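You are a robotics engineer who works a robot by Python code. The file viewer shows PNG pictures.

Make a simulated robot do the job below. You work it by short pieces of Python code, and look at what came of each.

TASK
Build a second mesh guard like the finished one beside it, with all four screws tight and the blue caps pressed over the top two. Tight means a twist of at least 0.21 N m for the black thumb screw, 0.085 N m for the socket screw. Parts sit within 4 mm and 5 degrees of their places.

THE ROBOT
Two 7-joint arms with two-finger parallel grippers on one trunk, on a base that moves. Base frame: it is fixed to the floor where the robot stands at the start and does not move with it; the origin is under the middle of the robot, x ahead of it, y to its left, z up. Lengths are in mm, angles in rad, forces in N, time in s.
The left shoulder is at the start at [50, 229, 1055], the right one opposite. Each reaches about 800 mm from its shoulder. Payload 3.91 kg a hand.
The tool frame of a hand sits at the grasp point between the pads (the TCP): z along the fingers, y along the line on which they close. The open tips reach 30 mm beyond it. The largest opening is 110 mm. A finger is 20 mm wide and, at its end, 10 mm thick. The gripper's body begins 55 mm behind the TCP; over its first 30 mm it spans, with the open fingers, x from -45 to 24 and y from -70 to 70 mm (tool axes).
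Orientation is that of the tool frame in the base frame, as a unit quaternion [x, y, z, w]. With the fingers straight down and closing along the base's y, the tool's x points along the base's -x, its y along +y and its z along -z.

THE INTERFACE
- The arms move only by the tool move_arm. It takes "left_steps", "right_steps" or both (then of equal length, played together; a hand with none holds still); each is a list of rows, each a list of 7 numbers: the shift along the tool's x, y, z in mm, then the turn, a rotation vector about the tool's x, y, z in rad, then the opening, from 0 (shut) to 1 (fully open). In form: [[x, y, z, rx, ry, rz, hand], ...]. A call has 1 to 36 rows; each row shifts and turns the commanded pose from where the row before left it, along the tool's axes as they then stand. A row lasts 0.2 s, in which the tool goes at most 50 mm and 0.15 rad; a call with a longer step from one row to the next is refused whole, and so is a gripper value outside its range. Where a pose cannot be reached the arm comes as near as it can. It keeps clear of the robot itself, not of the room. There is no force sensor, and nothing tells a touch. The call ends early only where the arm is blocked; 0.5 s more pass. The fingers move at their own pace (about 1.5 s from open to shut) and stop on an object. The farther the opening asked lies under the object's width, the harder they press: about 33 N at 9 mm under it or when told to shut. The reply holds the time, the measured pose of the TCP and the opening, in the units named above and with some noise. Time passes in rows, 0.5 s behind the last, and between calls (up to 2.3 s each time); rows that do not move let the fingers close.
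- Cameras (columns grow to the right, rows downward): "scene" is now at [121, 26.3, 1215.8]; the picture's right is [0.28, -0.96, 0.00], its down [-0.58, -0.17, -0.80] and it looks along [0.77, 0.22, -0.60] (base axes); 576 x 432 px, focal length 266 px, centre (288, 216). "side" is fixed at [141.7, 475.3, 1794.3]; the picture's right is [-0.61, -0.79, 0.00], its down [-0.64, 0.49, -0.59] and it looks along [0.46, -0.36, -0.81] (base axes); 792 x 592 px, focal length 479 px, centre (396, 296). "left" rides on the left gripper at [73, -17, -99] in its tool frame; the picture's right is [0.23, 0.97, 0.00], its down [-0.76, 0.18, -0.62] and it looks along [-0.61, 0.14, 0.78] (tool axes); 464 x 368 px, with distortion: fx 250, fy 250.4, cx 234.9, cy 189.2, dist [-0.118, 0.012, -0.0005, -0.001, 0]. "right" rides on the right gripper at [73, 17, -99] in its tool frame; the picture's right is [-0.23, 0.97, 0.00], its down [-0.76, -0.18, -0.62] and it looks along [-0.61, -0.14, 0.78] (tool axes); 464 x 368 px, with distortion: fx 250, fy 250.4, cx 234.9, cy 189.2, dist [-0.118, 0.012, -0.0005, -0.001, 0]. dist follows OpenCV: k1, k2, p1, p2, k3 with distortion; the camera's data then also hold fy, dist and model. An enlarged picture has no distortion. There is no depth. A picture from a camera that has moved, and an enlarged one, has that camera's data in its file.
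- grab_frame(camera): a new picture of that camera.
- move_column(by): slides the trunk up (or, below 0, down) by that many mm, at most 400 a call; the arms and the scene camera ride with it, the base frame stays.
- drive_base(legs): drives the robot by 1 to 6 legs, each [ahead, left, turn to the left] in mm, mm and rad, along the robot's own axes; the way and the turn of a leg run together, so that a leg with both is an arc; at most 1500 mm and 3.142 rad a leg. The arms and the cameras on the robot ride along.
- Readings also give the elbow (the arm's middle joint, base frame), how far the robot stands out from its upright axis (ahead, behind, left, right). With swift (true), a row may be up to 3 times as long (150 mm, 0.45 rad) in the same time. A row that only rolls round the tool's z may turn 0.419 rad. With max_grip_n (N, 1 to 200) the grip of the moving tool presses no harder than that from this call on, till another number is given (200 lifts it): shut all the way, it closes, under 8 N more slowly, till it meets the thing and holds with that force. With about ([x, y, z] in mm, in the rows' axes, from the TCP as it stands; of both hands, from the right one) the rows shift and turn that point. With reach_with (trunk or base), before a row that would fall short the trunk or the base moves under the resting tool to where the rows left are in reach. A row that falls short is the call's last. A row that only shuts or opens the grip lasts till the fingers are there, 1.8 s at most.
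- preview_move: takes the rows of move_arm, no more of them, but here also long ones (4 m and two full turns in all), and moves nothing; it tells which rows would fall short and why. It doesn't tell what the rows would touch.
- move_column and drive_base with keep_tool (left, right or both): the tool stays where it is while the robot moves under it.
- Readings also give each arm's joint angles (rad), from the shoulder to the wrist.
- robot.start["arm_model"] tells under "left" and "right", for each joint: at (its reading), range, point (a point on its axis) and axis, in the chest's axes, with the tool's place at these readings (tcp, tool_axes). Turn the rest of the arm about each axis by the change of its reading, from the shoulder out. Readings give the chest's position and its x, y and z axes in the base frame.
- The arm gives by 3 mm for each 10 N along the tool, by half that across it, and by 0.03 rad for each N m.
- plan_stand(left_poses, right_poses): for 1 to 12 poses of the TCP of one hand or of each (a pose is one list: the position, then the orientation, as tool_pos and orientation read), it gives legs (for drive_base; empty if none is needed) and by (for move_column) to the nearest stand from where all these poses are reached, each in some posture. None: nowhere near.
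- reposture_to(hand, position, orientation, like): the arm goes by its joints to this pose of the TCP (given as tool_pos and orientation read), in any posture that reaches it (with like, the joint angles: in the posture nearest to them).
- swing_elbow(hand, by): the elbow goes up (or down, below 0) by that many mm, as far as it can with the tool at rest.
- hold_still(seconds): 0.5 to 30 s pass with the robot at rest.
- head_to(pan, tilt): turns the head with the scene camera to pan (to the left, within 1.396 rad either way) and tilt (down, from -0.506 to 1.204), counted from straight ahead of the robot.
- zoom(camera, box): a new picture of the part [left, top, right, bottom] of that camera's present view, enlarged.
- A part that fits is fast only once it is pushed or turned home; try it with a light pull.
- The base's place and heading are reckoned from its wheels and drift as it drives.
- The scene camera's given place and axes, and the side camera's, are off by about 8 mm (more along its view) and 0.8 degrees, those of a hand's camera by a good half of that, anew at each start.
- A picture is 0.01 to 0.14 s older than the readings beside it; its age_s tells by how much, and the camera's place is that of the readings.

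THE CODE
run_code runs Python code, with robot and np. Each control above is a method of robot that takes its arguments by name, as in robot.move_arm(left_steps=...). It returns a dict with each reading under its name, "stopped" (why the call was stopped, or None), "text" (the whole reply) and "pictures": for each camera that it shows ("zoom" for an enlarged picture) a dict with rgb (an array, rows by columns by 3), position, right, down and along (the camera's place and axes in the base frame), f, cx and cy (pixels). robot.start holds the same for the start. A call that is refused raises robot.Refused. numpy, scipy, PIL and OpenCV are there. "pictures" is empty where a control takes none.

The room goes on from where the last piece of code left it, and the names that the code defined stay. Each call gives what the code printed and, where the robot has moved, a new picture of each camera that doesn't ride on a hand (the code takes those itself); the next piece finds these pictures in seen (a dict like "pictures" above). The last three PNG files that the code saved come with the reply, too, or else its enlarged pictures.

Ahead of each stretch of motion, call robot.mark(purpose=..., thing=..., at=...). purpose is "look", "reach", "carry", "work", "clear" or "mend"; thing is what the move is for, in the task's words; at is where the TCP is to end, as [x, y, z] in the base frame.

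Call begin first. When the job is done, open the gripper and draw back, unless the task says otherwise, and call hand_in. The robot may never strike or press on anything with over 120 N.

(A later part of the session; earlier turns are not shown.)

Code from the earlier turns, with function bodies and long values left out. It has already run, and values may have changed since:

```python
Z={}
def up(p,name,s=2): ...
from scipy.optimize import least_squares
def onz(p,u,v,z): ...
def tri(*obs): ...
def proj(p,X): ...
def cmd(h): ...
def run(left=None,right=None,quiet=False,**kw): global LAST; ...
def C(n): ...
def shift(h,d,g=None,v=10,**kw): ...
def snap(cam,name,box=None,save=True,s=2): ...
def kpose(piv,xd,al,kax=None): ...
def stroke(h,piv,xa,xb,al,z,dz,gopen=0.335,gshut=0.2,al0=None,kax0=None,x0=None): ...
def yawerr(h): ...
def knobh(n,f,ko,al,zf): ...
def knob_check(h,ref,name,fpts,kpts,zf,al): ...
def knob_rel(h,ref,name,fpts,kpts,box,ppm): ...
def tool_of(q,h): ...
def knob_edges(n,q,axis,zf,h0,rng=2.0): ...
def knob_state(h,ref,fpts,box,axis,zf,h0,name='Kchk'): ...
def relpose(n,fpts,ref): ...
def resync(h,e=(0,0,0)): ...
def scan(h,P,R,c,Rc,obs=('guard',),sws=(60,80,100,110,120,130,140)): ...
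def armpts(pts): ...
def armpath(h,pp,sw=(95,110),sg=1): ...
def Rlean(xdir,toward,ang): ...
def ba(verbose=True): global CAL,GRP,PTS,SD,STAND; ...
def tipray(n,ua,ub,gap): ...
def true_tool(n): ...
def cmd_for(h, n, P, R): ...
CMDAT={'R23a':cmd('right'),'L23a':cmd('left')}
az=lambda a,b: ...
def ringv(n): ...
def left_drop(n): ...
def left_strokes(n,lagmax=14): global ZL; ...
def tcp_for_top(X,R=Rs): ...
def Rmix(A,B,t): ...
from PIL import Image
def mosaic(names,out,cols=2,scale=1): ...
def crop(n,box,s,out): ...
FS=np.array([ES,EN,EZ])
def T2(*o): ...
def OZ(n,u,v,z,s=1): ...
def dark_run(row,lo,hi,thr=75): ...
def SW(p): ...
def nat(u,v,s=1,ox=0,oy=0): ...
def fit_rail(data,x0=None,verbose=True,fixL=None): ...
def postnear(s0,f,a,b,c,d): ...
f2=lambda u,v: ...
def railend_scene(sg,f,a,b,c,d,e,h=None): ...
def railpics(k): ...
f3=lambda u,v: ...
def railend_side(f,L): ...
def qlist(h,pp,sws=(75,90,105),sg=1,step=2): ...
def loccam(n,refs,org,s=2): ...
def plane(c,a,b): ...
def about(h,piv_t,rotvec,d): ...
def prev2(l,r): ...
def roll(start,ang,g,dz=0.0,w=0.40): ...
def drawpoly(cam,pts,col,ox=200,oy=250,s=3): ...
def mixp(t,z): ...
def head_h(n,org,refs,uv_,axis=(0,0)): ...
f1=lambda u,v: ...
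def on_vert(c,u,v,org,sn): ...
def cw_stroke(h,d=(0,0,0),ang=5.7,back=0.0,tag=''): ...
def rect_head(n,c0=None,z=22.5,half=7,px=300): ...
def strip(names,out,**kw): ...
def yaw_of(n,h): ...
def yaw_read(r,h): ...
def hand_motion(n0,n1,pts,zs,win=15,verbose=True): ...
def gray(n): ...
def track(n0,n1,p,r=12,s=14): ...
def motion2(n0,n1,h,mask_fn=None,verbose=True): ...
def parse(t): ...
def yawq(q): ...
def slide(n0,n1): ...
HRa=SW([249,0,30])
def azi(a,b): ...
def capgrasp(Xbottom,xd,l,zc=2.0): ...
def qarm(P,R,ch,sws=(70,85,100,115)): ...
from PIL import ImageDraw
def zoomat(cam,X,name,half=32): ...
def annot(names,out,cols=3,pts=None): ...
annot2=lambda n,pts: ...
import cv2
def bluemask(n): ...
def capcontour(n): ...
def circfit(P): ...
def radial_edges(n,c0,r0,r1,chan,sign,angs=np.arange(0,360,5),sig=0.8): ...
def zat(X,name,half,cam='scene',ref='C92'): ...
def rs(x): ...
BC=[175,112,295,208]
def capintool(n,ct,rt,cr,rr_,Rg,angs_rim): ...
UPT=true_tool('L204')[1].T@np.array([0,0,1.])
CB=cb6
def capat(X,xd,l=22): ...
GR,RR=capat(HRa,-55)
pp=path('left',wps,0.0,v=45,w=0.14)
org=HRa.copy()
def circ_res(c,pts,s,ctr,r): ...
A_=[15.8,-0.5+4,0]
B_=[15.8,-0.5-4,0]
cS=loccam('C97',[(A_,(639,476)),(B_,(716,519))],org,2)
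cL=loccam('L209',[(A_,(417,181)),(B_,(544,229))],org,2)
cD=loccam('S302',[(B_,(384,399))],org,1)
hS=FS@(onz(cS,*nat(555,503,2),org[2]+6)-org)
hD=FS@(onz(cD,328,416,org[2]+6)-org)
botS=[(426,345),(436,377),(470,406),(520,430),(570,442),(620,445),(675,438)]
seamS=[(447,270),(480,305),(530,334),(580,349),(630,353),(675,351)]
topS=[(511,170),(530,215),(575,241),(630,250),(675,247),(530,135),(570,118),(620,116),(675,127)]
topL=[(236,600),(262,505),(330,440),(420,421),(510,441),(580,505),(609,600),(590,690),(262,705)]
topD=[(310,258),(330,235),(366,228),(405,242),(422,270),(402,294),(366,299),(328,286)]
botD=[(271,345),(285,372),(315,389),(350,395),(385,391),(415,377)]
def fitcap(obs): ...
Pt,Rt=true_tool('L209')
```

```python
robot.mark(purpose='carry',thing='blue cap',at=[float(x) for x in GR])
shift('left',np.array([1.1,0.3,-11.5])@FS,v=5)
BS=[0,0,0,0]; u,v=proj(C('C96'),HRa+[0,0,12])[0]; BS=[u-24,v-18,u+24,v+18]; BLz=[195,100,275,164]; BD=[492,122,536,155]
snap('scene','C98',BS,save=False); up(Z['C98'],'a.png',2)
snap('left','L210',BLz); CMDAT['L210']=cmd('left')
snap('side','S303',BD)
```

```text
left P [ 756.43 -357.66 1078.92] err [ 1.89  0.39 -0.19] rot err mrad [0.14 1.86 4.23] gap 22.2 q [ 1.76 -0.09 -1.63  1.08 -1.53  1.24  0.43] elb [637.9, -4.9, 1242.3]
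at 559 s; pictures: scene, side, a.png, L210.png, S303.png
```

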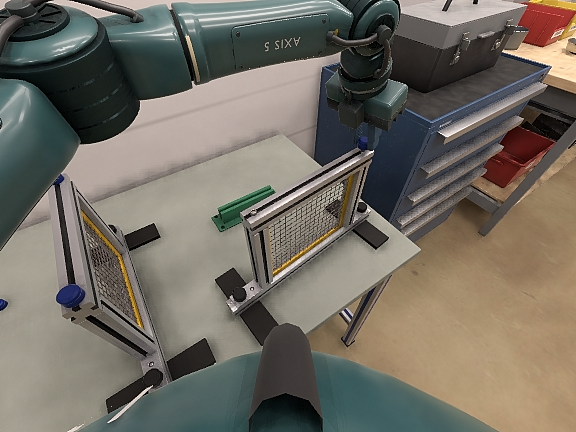

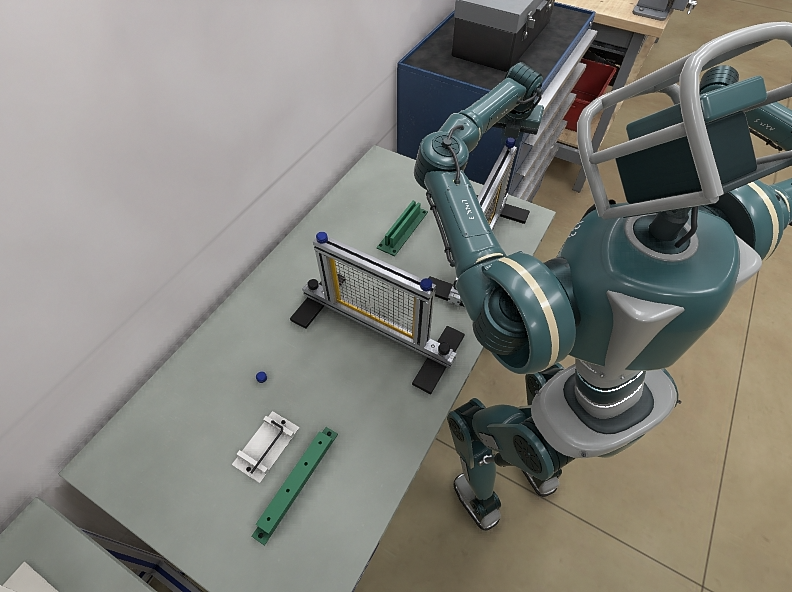

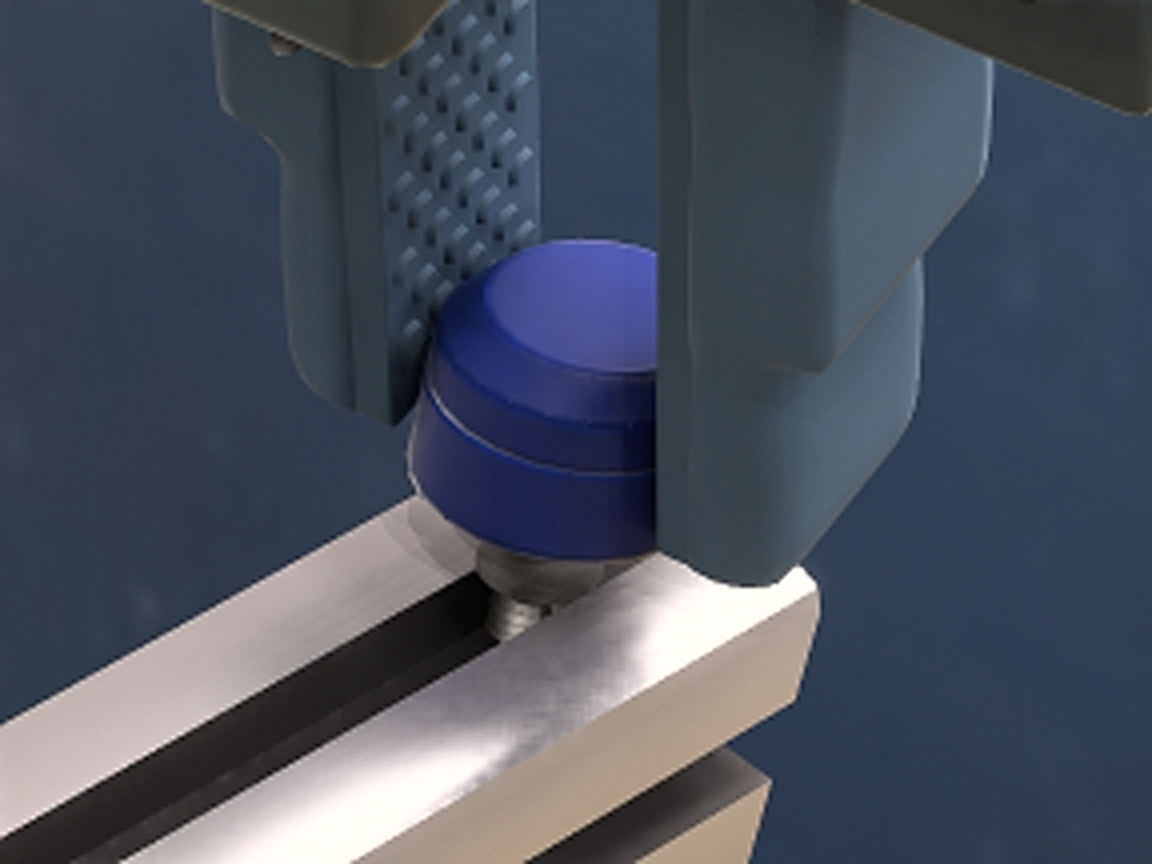

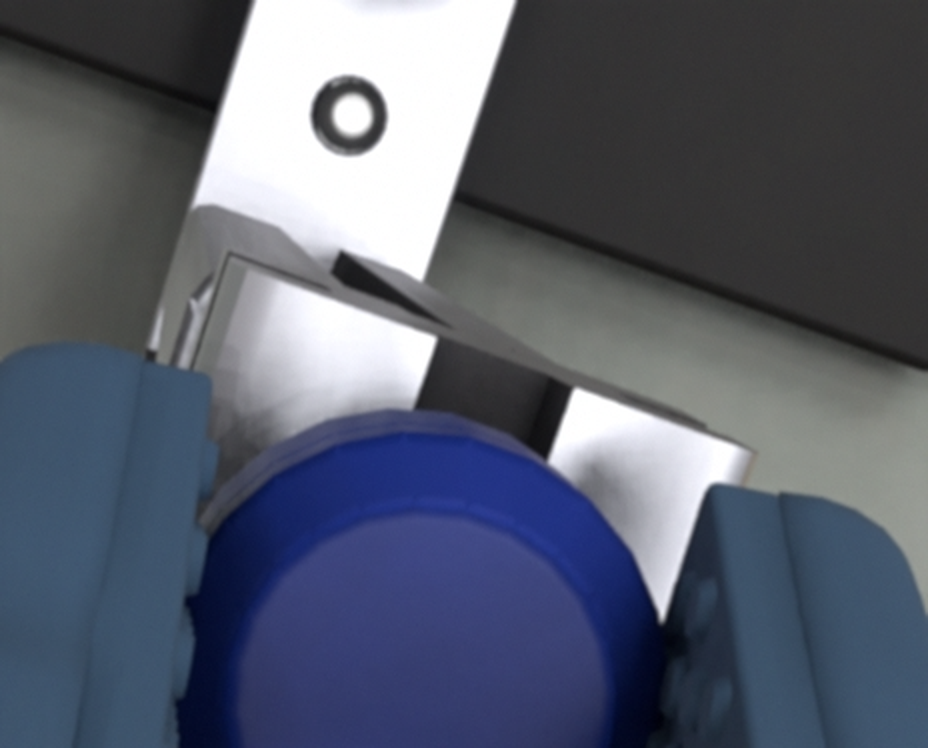

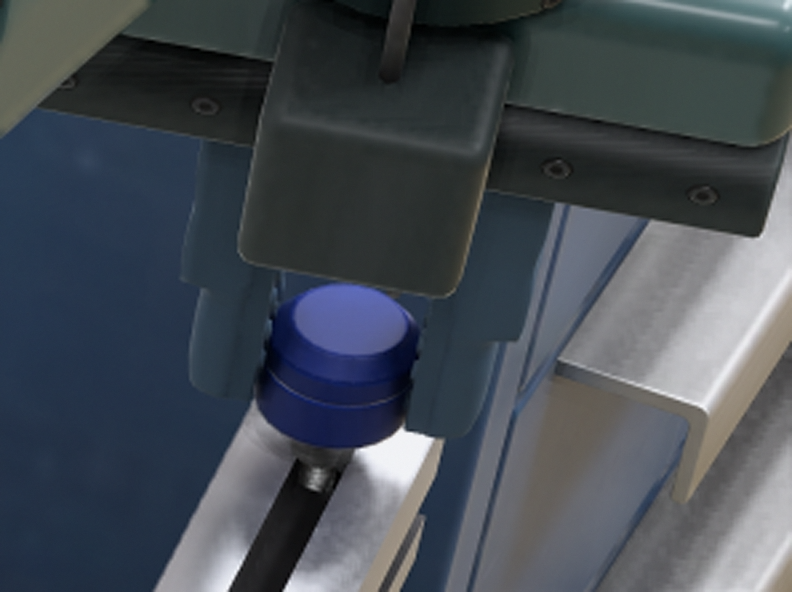

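```python
cL=loccam('L210',[(A_,(437,336)),(B_,(573,388))],org,2)
botS=[(409,463),(418,493),(452,523),(500,546),(550,557),(600,560),(650,553)]
topS=[(486,292),(505,338),(550,363),(605,373),(650,371),(506,258),(545,241),(595,239),(650,250)]
topL=[(u,v+93.5) for u,v in [(236,600),(262,505),(330,440),(420,421),(510,441),(580,505),(609,600)]]
topD=[(294,314),(314,291),(350,284),(389,298),(406,326),(386,350),(350,355),(312,342)]
botD=[(257,400),(271,427),(301,443),(336,448),(371,444),(400,430)]
x1=fitcap([(cS,botS,2,0,12),(cS,topS,2,15,8.7),(cL,topL,2,15,8.7)])
x2=fitcap([(cL,topL,2,15,8.7),(cD,topD,1,15,8.7),(cD,botD,1,0,12)])
Pt,Rt=true_tool('L210'); print('by readings',FS@(Pt+Rt@CB-org), 'tilt',np.degrees(FS@(Rt@UPT)))
def overlay(n,cam,s,circs,out):
    im=Image.fromarray(Z[n]['rgb']).resize((Z[n]['rgb'].shape[1]*s,Z[n]['rgb'].shape[0]*s),Image.BICUBIC); d=ImageDraw.Draw(im)
    t=np.radians(np.arange(0,360,6))
    for ctr,r,col in circs:
        for u,v in proj(cam,ctr+np.c_[r*np.cos(t),r*np.sin(t),0*t]): 
            u=(u+.5)*s-.5;v=(v+.5)*s-.5; d.ellipse([u-1,v-1,u+1,v+1],fill=col)
    im.save(out)
cc=org+x1@FS; hh=org+np.array([0,0.5,0])@FS
circs=[(cc,12,'red'),(cc+[0,0,15],8.7,'red'),(cc+[0,0,11.6],12,'orange'),(hh,5,'lime'),(hh+[0,0,6],5,'lime')]
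overlay('C98',cS,2,circs,'a.png'); overlay('S303',cD,1,circs,'b.png'); overlay('C97',cS,2,circs[3:],'c.png')
```

```text
L210 shift mm [-1.29  1.06] res mm 0.2
cap bottom centre (s,n,z) [1.07 1.14 7.92] max res 0.8499340494934362
cap bottom centre (s,n,z) [1.08 1.2  8.  ] max res 0.4481415113996885
by readings [1.6  2.13 6.31] tilt [ 0.05  0.   57.3 ]
at 559 s; pictures: a.png, b.png, c.png
```

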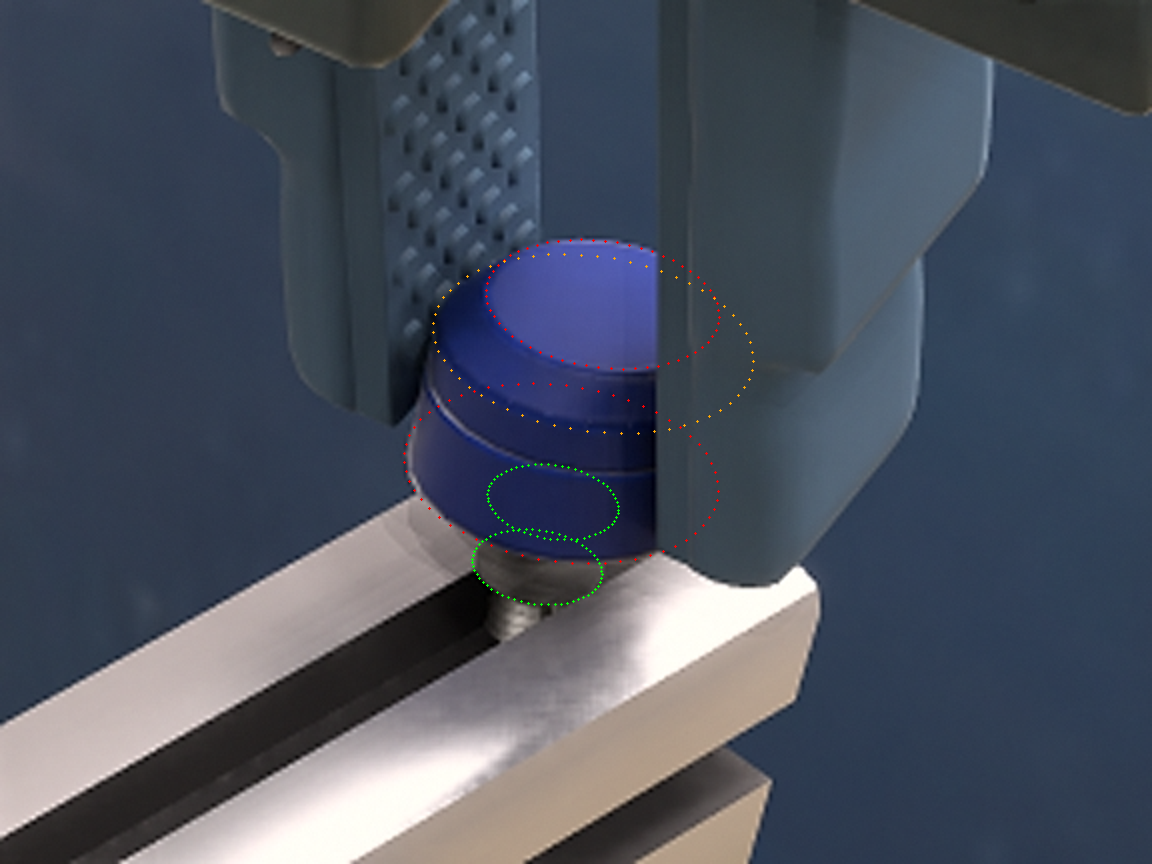

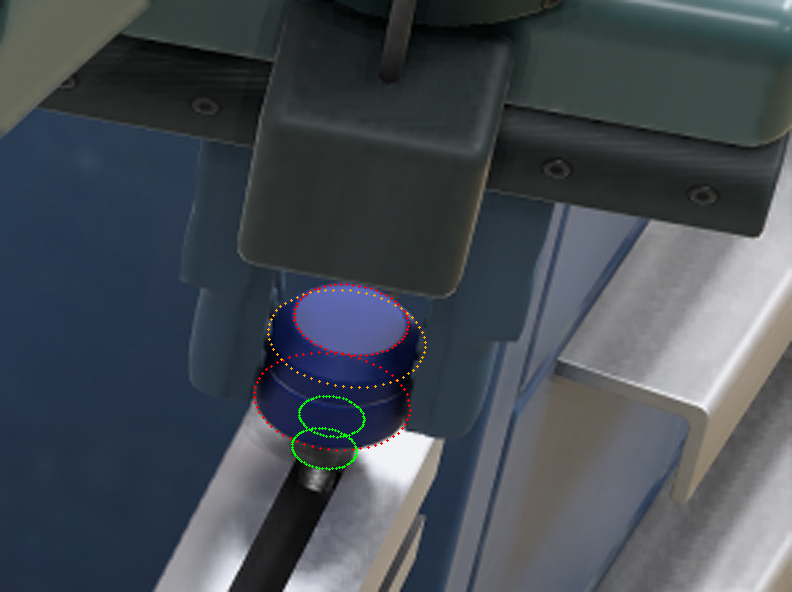

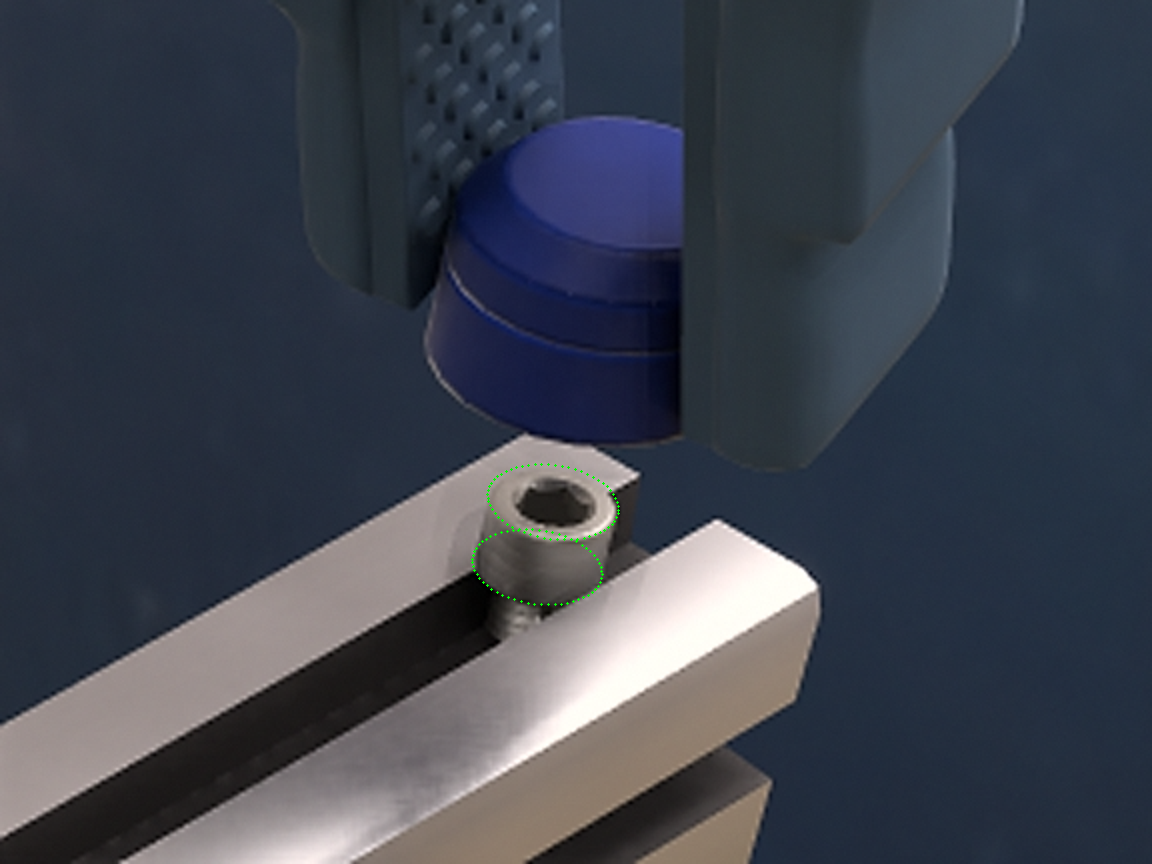

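```python
robot.mark(purpose='work',thing='blue cap',at=[float(x) for x in GR])
P,R=cmd('left')
d1=np.array([-1.0,-0.7,-0.5])@FS; d2=d1+[0,0,-5.0]
run(left=[(P+d1,R,0.0),(P+d1+[0,0,-1],R,0.0),(P+d1+[0,0,-2.3],R,0.0),(P+d1+[0,0,-3.6],R,0.0),(P+d2,R,0.0)])
def shots(k):
    snap('scene','C%d'%k,BS,save=False); up(Z['C%d'%k],'a.png',2)
    snap('left','L%d'%(k+112),BLz); CMDAT['L%d'%(k+112)]=cmd('left')
    snap('side','S%d'%(k+205),BD)
    Pt,Rt=true_tool('L%d'%(k+112)); print('by readings',FS@(Pt+Rt@CB-org), 'tilt',np.degrees(FS@(Rt@UPT))[:2])
shots(99)
```

```text
left P [ 753.42 -357.96 1076.22] err [-0.03 -0.47  2.61] rot err mrad [-3.39  0.23  4.14] gap 22.2 q [ 1.75 -0.09 -1.63  1.09 -1.53  1.23  0.45] elb [638.1, -4.7, 1242.5]
by readings [ 0.59 -0.67  3.63] tilt [-0.17  0.01]
at 561 s; pictures: scene, side, a.png, L211.png, S304.png
```

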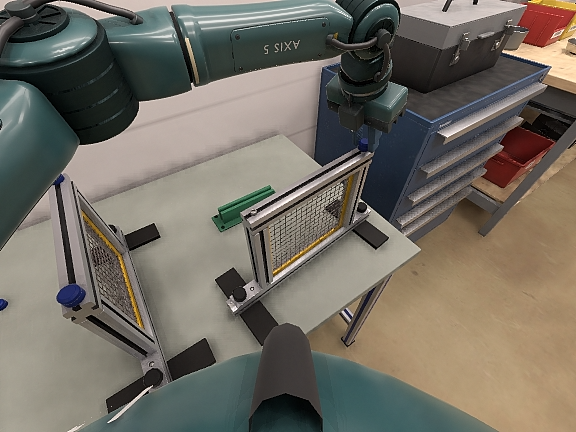

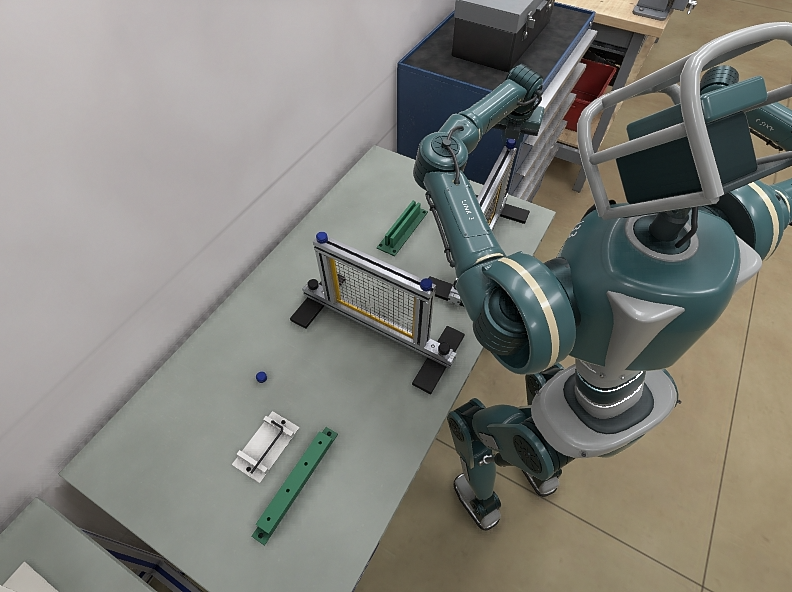

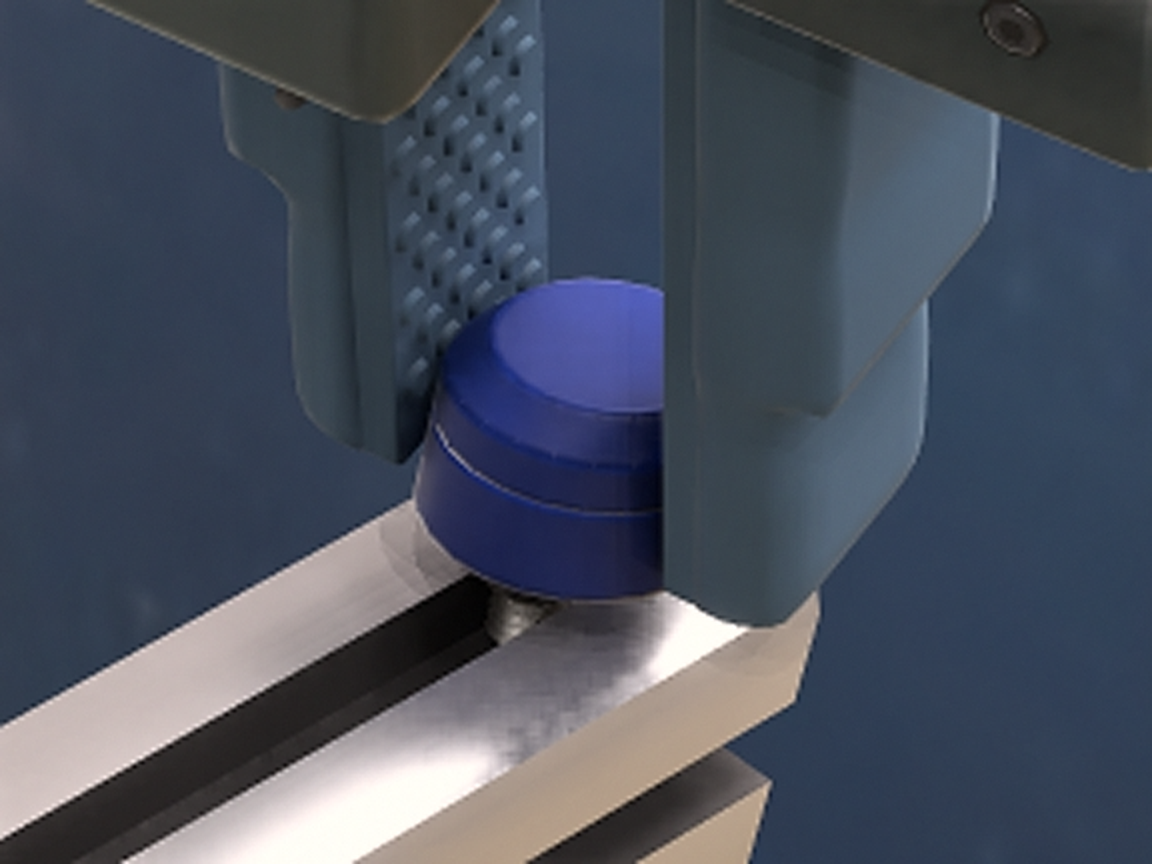

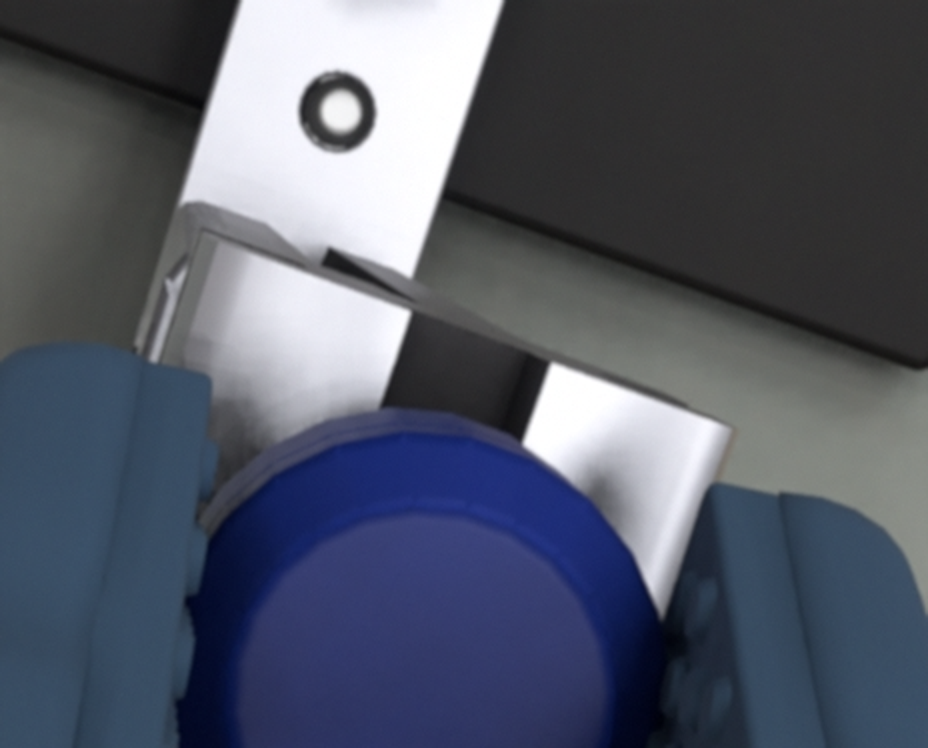

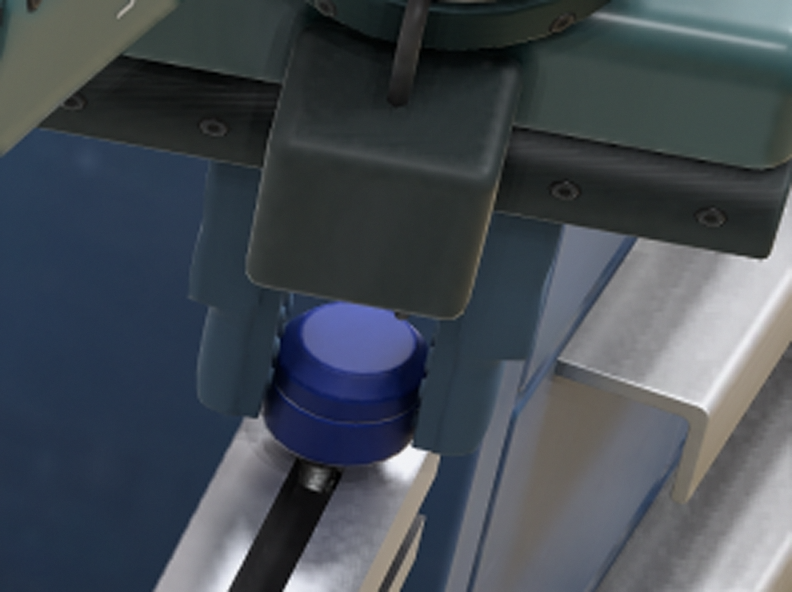

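```python
def tshift(n0,n1,box):
    a=cv2.cvtColor(Z[n0]['rgb'],cv2.COLOR_RGB2GRAY).astype(np.float32); b=cv2.cvtColor(Z[n1]['rgb'],cv2.COLOR_RGB2GRAY).astype(np.float32)
    a=cv2.GaussianBlur(a,(0,0),1);b=cv2.GaussianBlur(b,(0,0),1)
    x0,y0,x1,y1=box; r=cv2.matchTemplate(b,a[y0:y1,x0:x1],cv2.TM_CCOEFF_NORMED); _,m,_,(x,y)=cv2.minMaxLoc(r)
    dx=(r[y,x-1]-r[y,x+1])/(2*(r[y,x-1]-2*r[y,x]+r[y,x+1])); dy=(r[y-1,x]-r[y+1,x])/(2*(r[y-1,x]-2*r[y,x]+r[y+1,x]))
    return np.array([x+dx-x0,y+dy-y0]),m
botS0,topS0,topL0,topD0,botD0=botS,topS,topL,topD,botD
def measure(k,Apx,Bpx):
    ds,m1=tshift('C98','C%d'%k,(215,125,325,250)); dd,m2=tshift('S303','S%d'%(k+205),(275,310,400,425)); dl,m3=tshift('L210','L%d'%(k+112),(125,215,290,330))
    rs_,_=tshift('C98','C%d'%k,(300,330,420,425)); rd,_=tshift('S303','S%d'%(k+205),(180,500,420,580))
    print('cap px shifts',ds*2,round(m1,2),dd,round(m2,2),dl*2,round(m3,2),'rail px',rs_*2,rd)
    cL=loccam('L%d'%(k+112),[(A_,Apx),(B_,Bpx)],org,2)
    f=lambda p,d:[tuple(np.array(q)+d) for q in p]
    x1=fitcap([(cS,f(botS0,2*ds-2*rs_),2,0,12),(cS,f(topS0,2*ds-2*rs_),2,15,8.7),(cL,f(topL0,2*dl),2,15,8.7)])
    x2=fitcap([(cL,f(topL0,2*dl),2,15,8.7),(cD,f(topD0,dd-rd),1,15,8.7),(cD,f(botD0,dd-rd),1,0,12)])
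    return x1,x2
measure(99,(411,309),(551,362))
```

```text
cap px shifts [ 6.41 39.56] 1.0 [ 8.02 17.63] 1.0 [-23.26 -12.9 ] 0.85 rail px [-0.53  1.28] [ 2.12 -3.71]
L211 shift mm [-0.95  0.25] res mm 0.18
cap bottom centre (s,n,z) [ 0.58 -0.14  5.46] max res 0.6855956460815094
cap bottom centre (s,n,z) [ 0.33 -0.23  5.08] max res 0.6458605859282756
at 561 s; pictures: none, as the robot has not moved
```

```python
def measure(k,Apx,Bpx):
    ds,m1=tshift('C98','C%d'%k,(215,125,325,250)); dd,m2=tshift('S303','S%d'%(k+205),(275,325,400,425)); dl,m3=tshift('L210','L%d'%(k+112),(160,222,250,290))
    rs_,_=tshift('C98','C%d'%k,(300,330,420,425))
    print('cap px shifts',ds*2,round(m1,2),dd,round(m2,2),dl*2,round(m3,2),'rail px',rs_*2)
    cL=loccam('L%d'%(k+112),[(A_,Apx),(B_,Bpx)],org,2)
    f=lambda p,d:[tuple(np.array(q)+d) for q in p]
    x1=fitcap([(cS,f(botS0,2*ds-2*rs_),2,0,12),(cS,f(topS0,2*ds-2*rs_),2,15,8.7),(cL,f(topL0,2*dl),2,15,8.7)])
    x2=fitcap([(cL,f(topL0,2*dl),2,15,8.7),(cD,f(topD0,dd),1,15,8.7),(cD,f(botD0,dd),1,0,12)])
    return x1,x2
measure(99,(411,309),(551,362))
```

```text
cap px shifts [ 6.41 39.56] 1.0 [ 8.02 17.63] 1.0 [0.38 0.16] 1.0 rail px [-0.53  1.28]
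L211 shift mm [-0.95  0.25] res mm 0.18
cap bottom centre (s,n,z) [ 0.09 -0.86  5.98] max res 0.7829728636311923
cap bottom centre (s,n,z) [ 0.1  -0.78  6.05] max res 0.4325000966278303
at 561 s; pictures: none, as the robot has not moved
```

```python
P,R=cmd('left')
st=[np.array(d)@FS for d in ([0,0.2,1.2],[0,0.7,1.7],[0,1.3,1.7],[0,1.3,1.7])]
run(left=[(P+d,R,0.0) for d in st])
shots(100)
```

```text
left P [ 754.03 -356.59 1076.32] err [-0.57  0.29  1.01] rot err mrad [-4.35  0.6   1.41] gap 22.2 q [ 1.75 -0.09 -1.63  1.09 -1.53  1.23  0.44] elb [638.1, -4.7, 1242.5]
by readings [-0.31  0.46  3.73] tilt [-0.21  0.06]
at 562 s; pictures: scene, side, a.png, L212.png, S305.png
```

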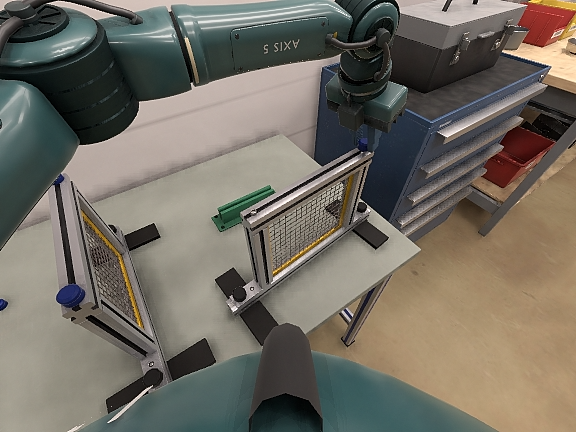

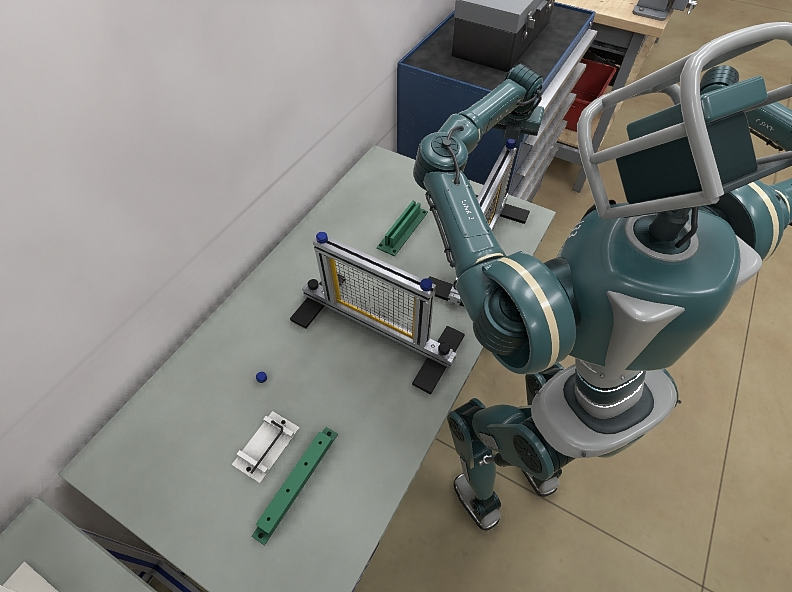

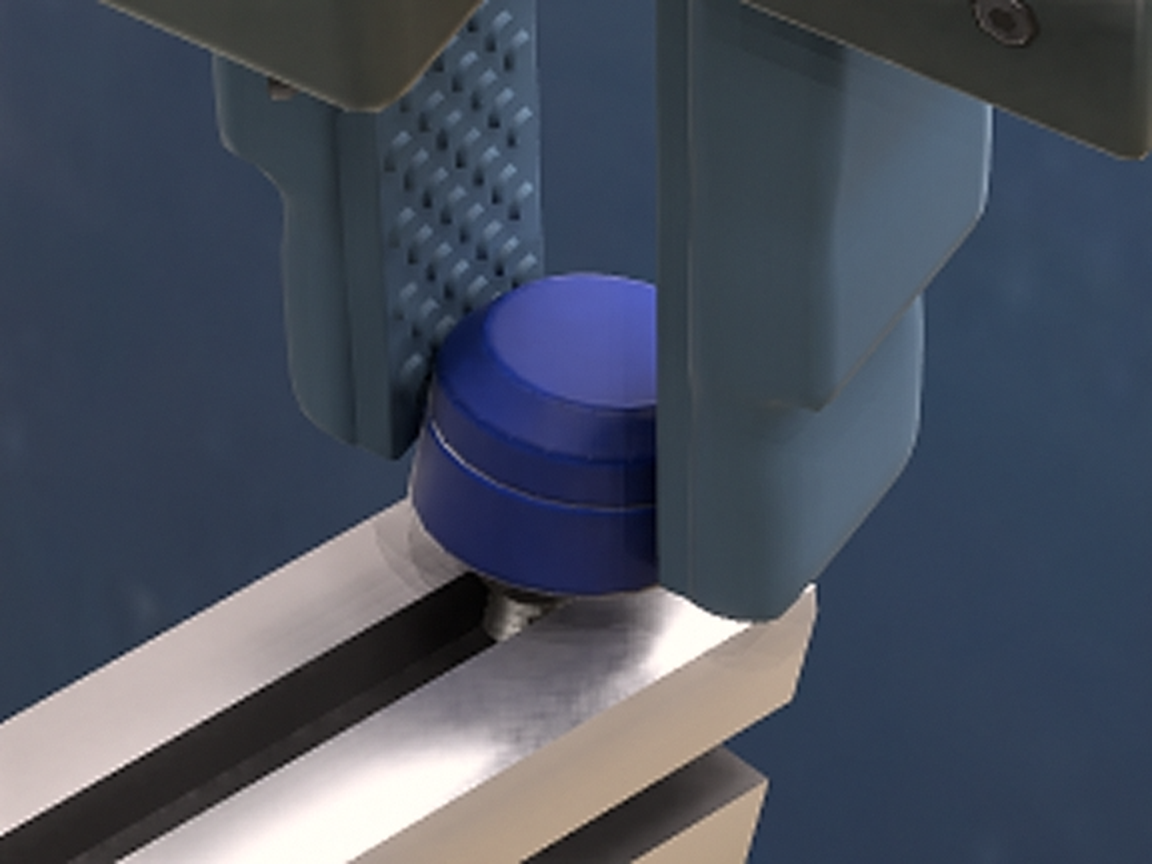

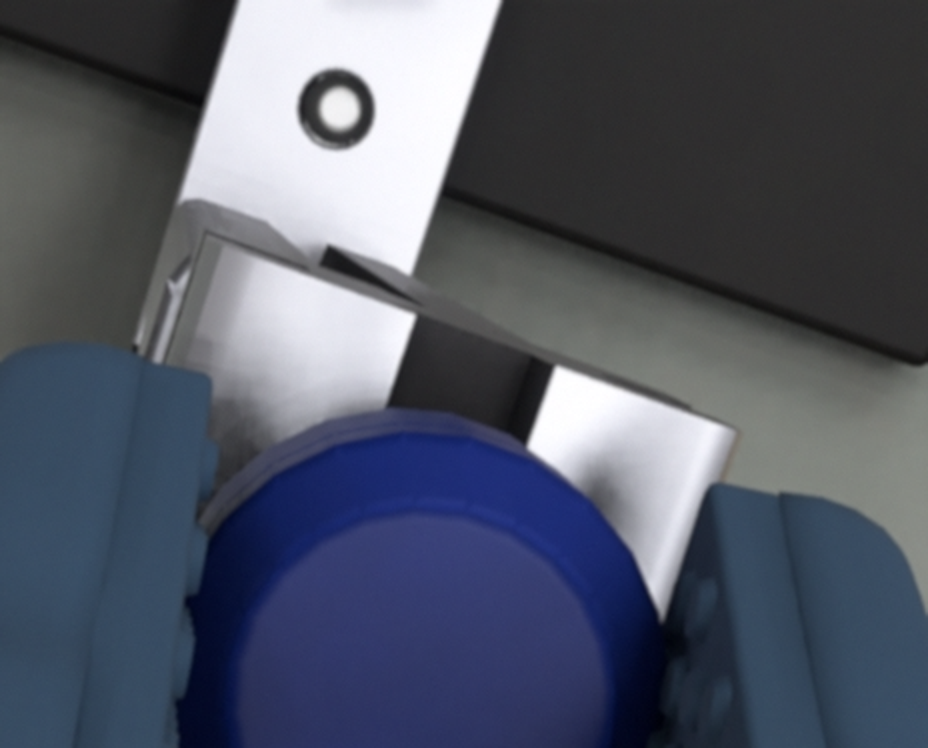

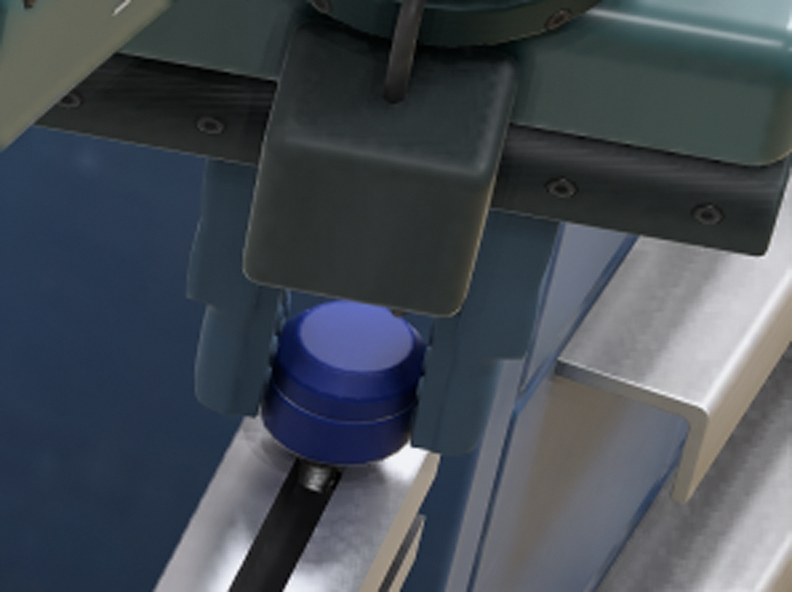

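```python
measure(100,(416,313),(555,365))
print(FS@(cmd('left')[0]+cmd('left')[1]@CB-org))
for k in (210,211,212): print(k, FS@(CMDAT['L%d'%k][0]+CMDAT['L%d'%k][1]@CB-org))
print(209, FS@(CMDAT['L209'][0]+CMDAT['L209'][1]@CB-org))
```

```text
cap px shifts [ 0.61 34.49] 1.0 [ 5.88 16.36] 1.0 [0.37 0.13] 1.0 rail px [-3.08  0.28]
L212 shift mm [-0.28  1.35] res mm 0.2
cap bottom centre (s,n,z) [ 0.08 -0.47  6.15] max res 0.7764814154533521
cap bottom centre (s,n,z) [ 0.06 -0.39  6.19] max res 0.4182224266497201
[0.1 0.9 2.7]
210 [1.1 0.3 6.5]
211 [ 0.1 -0.4  1. ]
212 [0.1 0.9 2.7]
209 [ 0.  0. 18.]
at 562 s; pictures: none, as the robot has not moved
```

```python
P,R=cmd('left')
st=[np.array(d)@FS for d in ([0,0.0,0.6],[0,0.2,1.0],[0,0.45,1.0])]
run(left=[(P+d,R,0.0) for d in st])
shots(101)
```

```text
left P [ 755.83 -358.11 1076.66] err [ 0.83 -1.43  0.35] rot err mrad [0.36 2.79 3.43] gap 22.2 q [ 1.75 -0.09 -1.63  1.09 -1.53  1.24  0.44] elb [639.5, -6.7, 1239.3]
by readings [1.7  1.36 4.03] tilt [0.09 0.04]
at 562 s; pictures: scene, side, a.png, L213.png, S306.png
```

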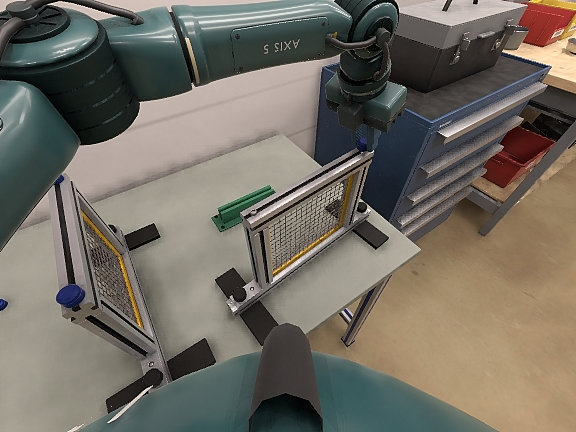

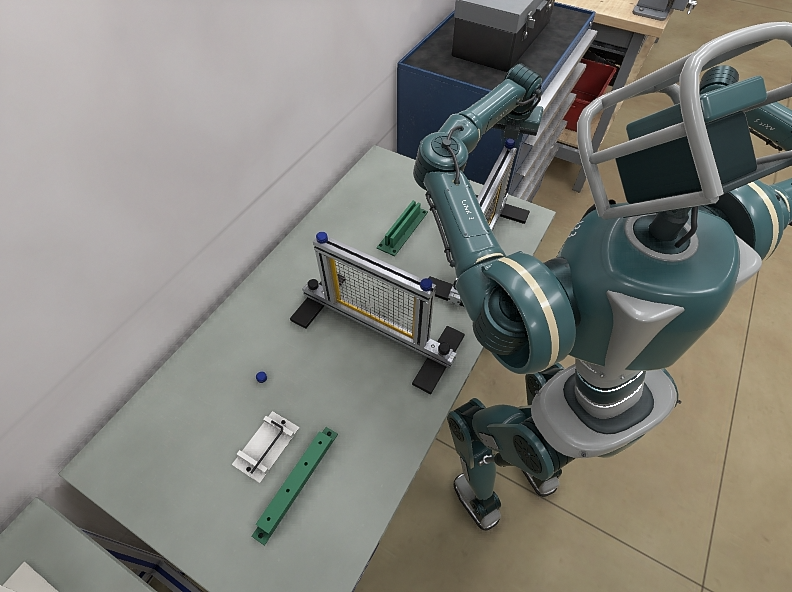

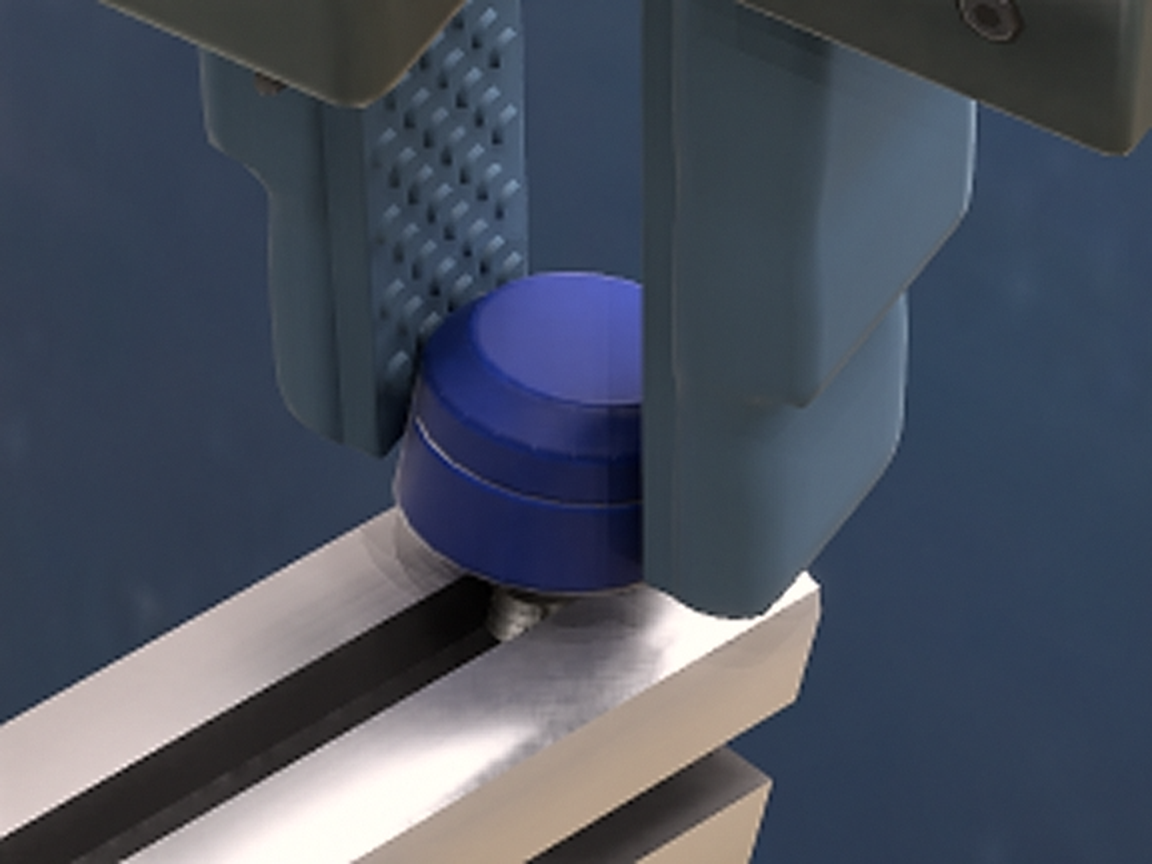

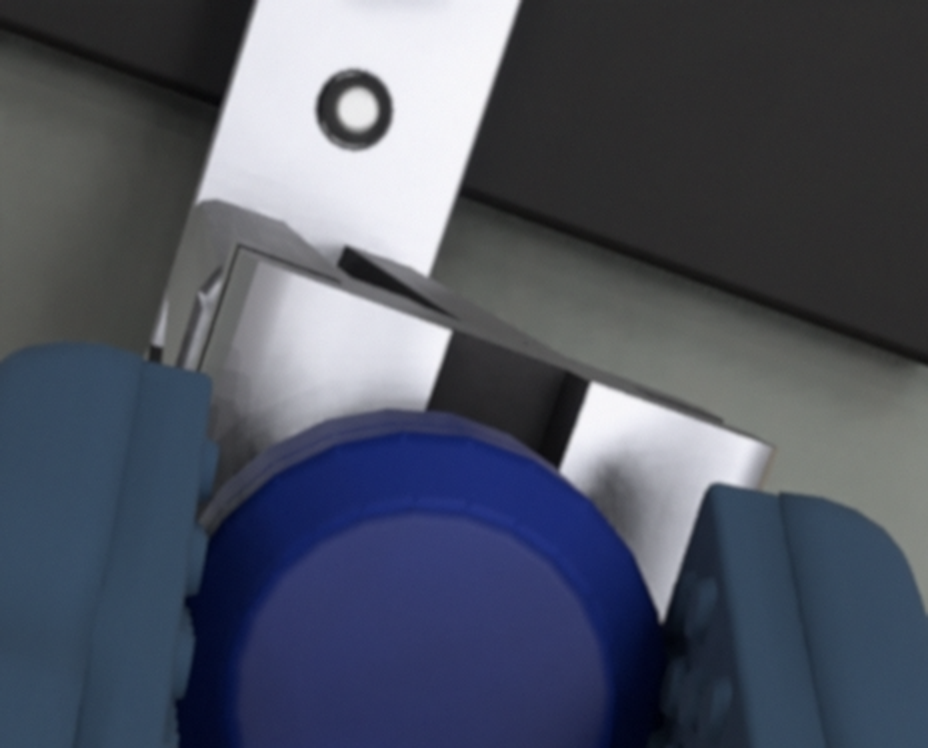

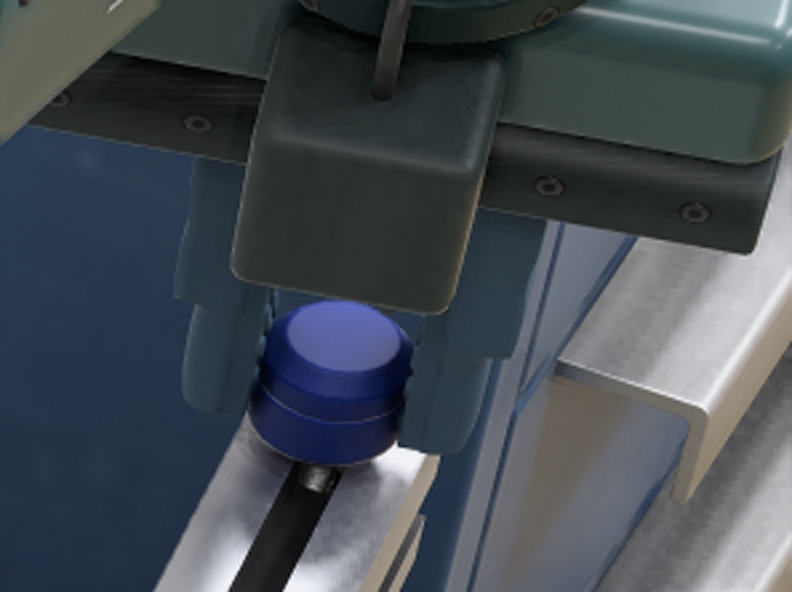

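```python
measure(101,(452,330),(592,382))
print(FS@(cmd('left')[0]+cmd('left')[1]@CB-org))
```

```text
cap px shifts [-13.57  32.02] 1.0 [-6.57 16.27] 1.0 [0.09 0.04] 1.0 rail px [0.74 0.26]
L213 shift mm [-1.58 -0.37] res mm 0.15
cap bottom centre (s,n,z) [0.48 1.39 5.23] max res 0.7496726832050431
cap bottom centre (s,n,z) [0.49 1.51 5.31] max res 0.4243873093101769
[0.1  1.35 3.7 ]
at 562 s; pictures: none, as the robot has not moved
```

```python
P,R=cmd('left'); fw=R[:,0].copy(); fw[2]=0; fw/=np.linalg.norm(fw)
Pin=P+np.array([-0.2,-0.45,-5.25])@FS   # cap just on the rail, unloaded
rows=[(P+(Pin-P)*t,R,0.0) for t in (0.3,0.6,1.0)]+[(Pin+fw*0.19*d-[0,0,d],R,0.0) for d in (1.5,3,4,4)]
run(left=rows)
shots(102)
```

```text
left P [ 755.96 -357.55 1071.41] err [ 1.02 -0.22  4.35] rot err mrad [-6.9  -1.55  2.71] gap 22.2 q [ 1.74 -0.08 -1.64  1.1  -1.54  1.22  0.44] elb [637.6, -4.1, 1242.3]
by readings [ 1.55  1.75 -1.15] tilt [-0.4   0.02]
at 564 s; pictures: scene, side, a.png, L214.png, S307.png
```

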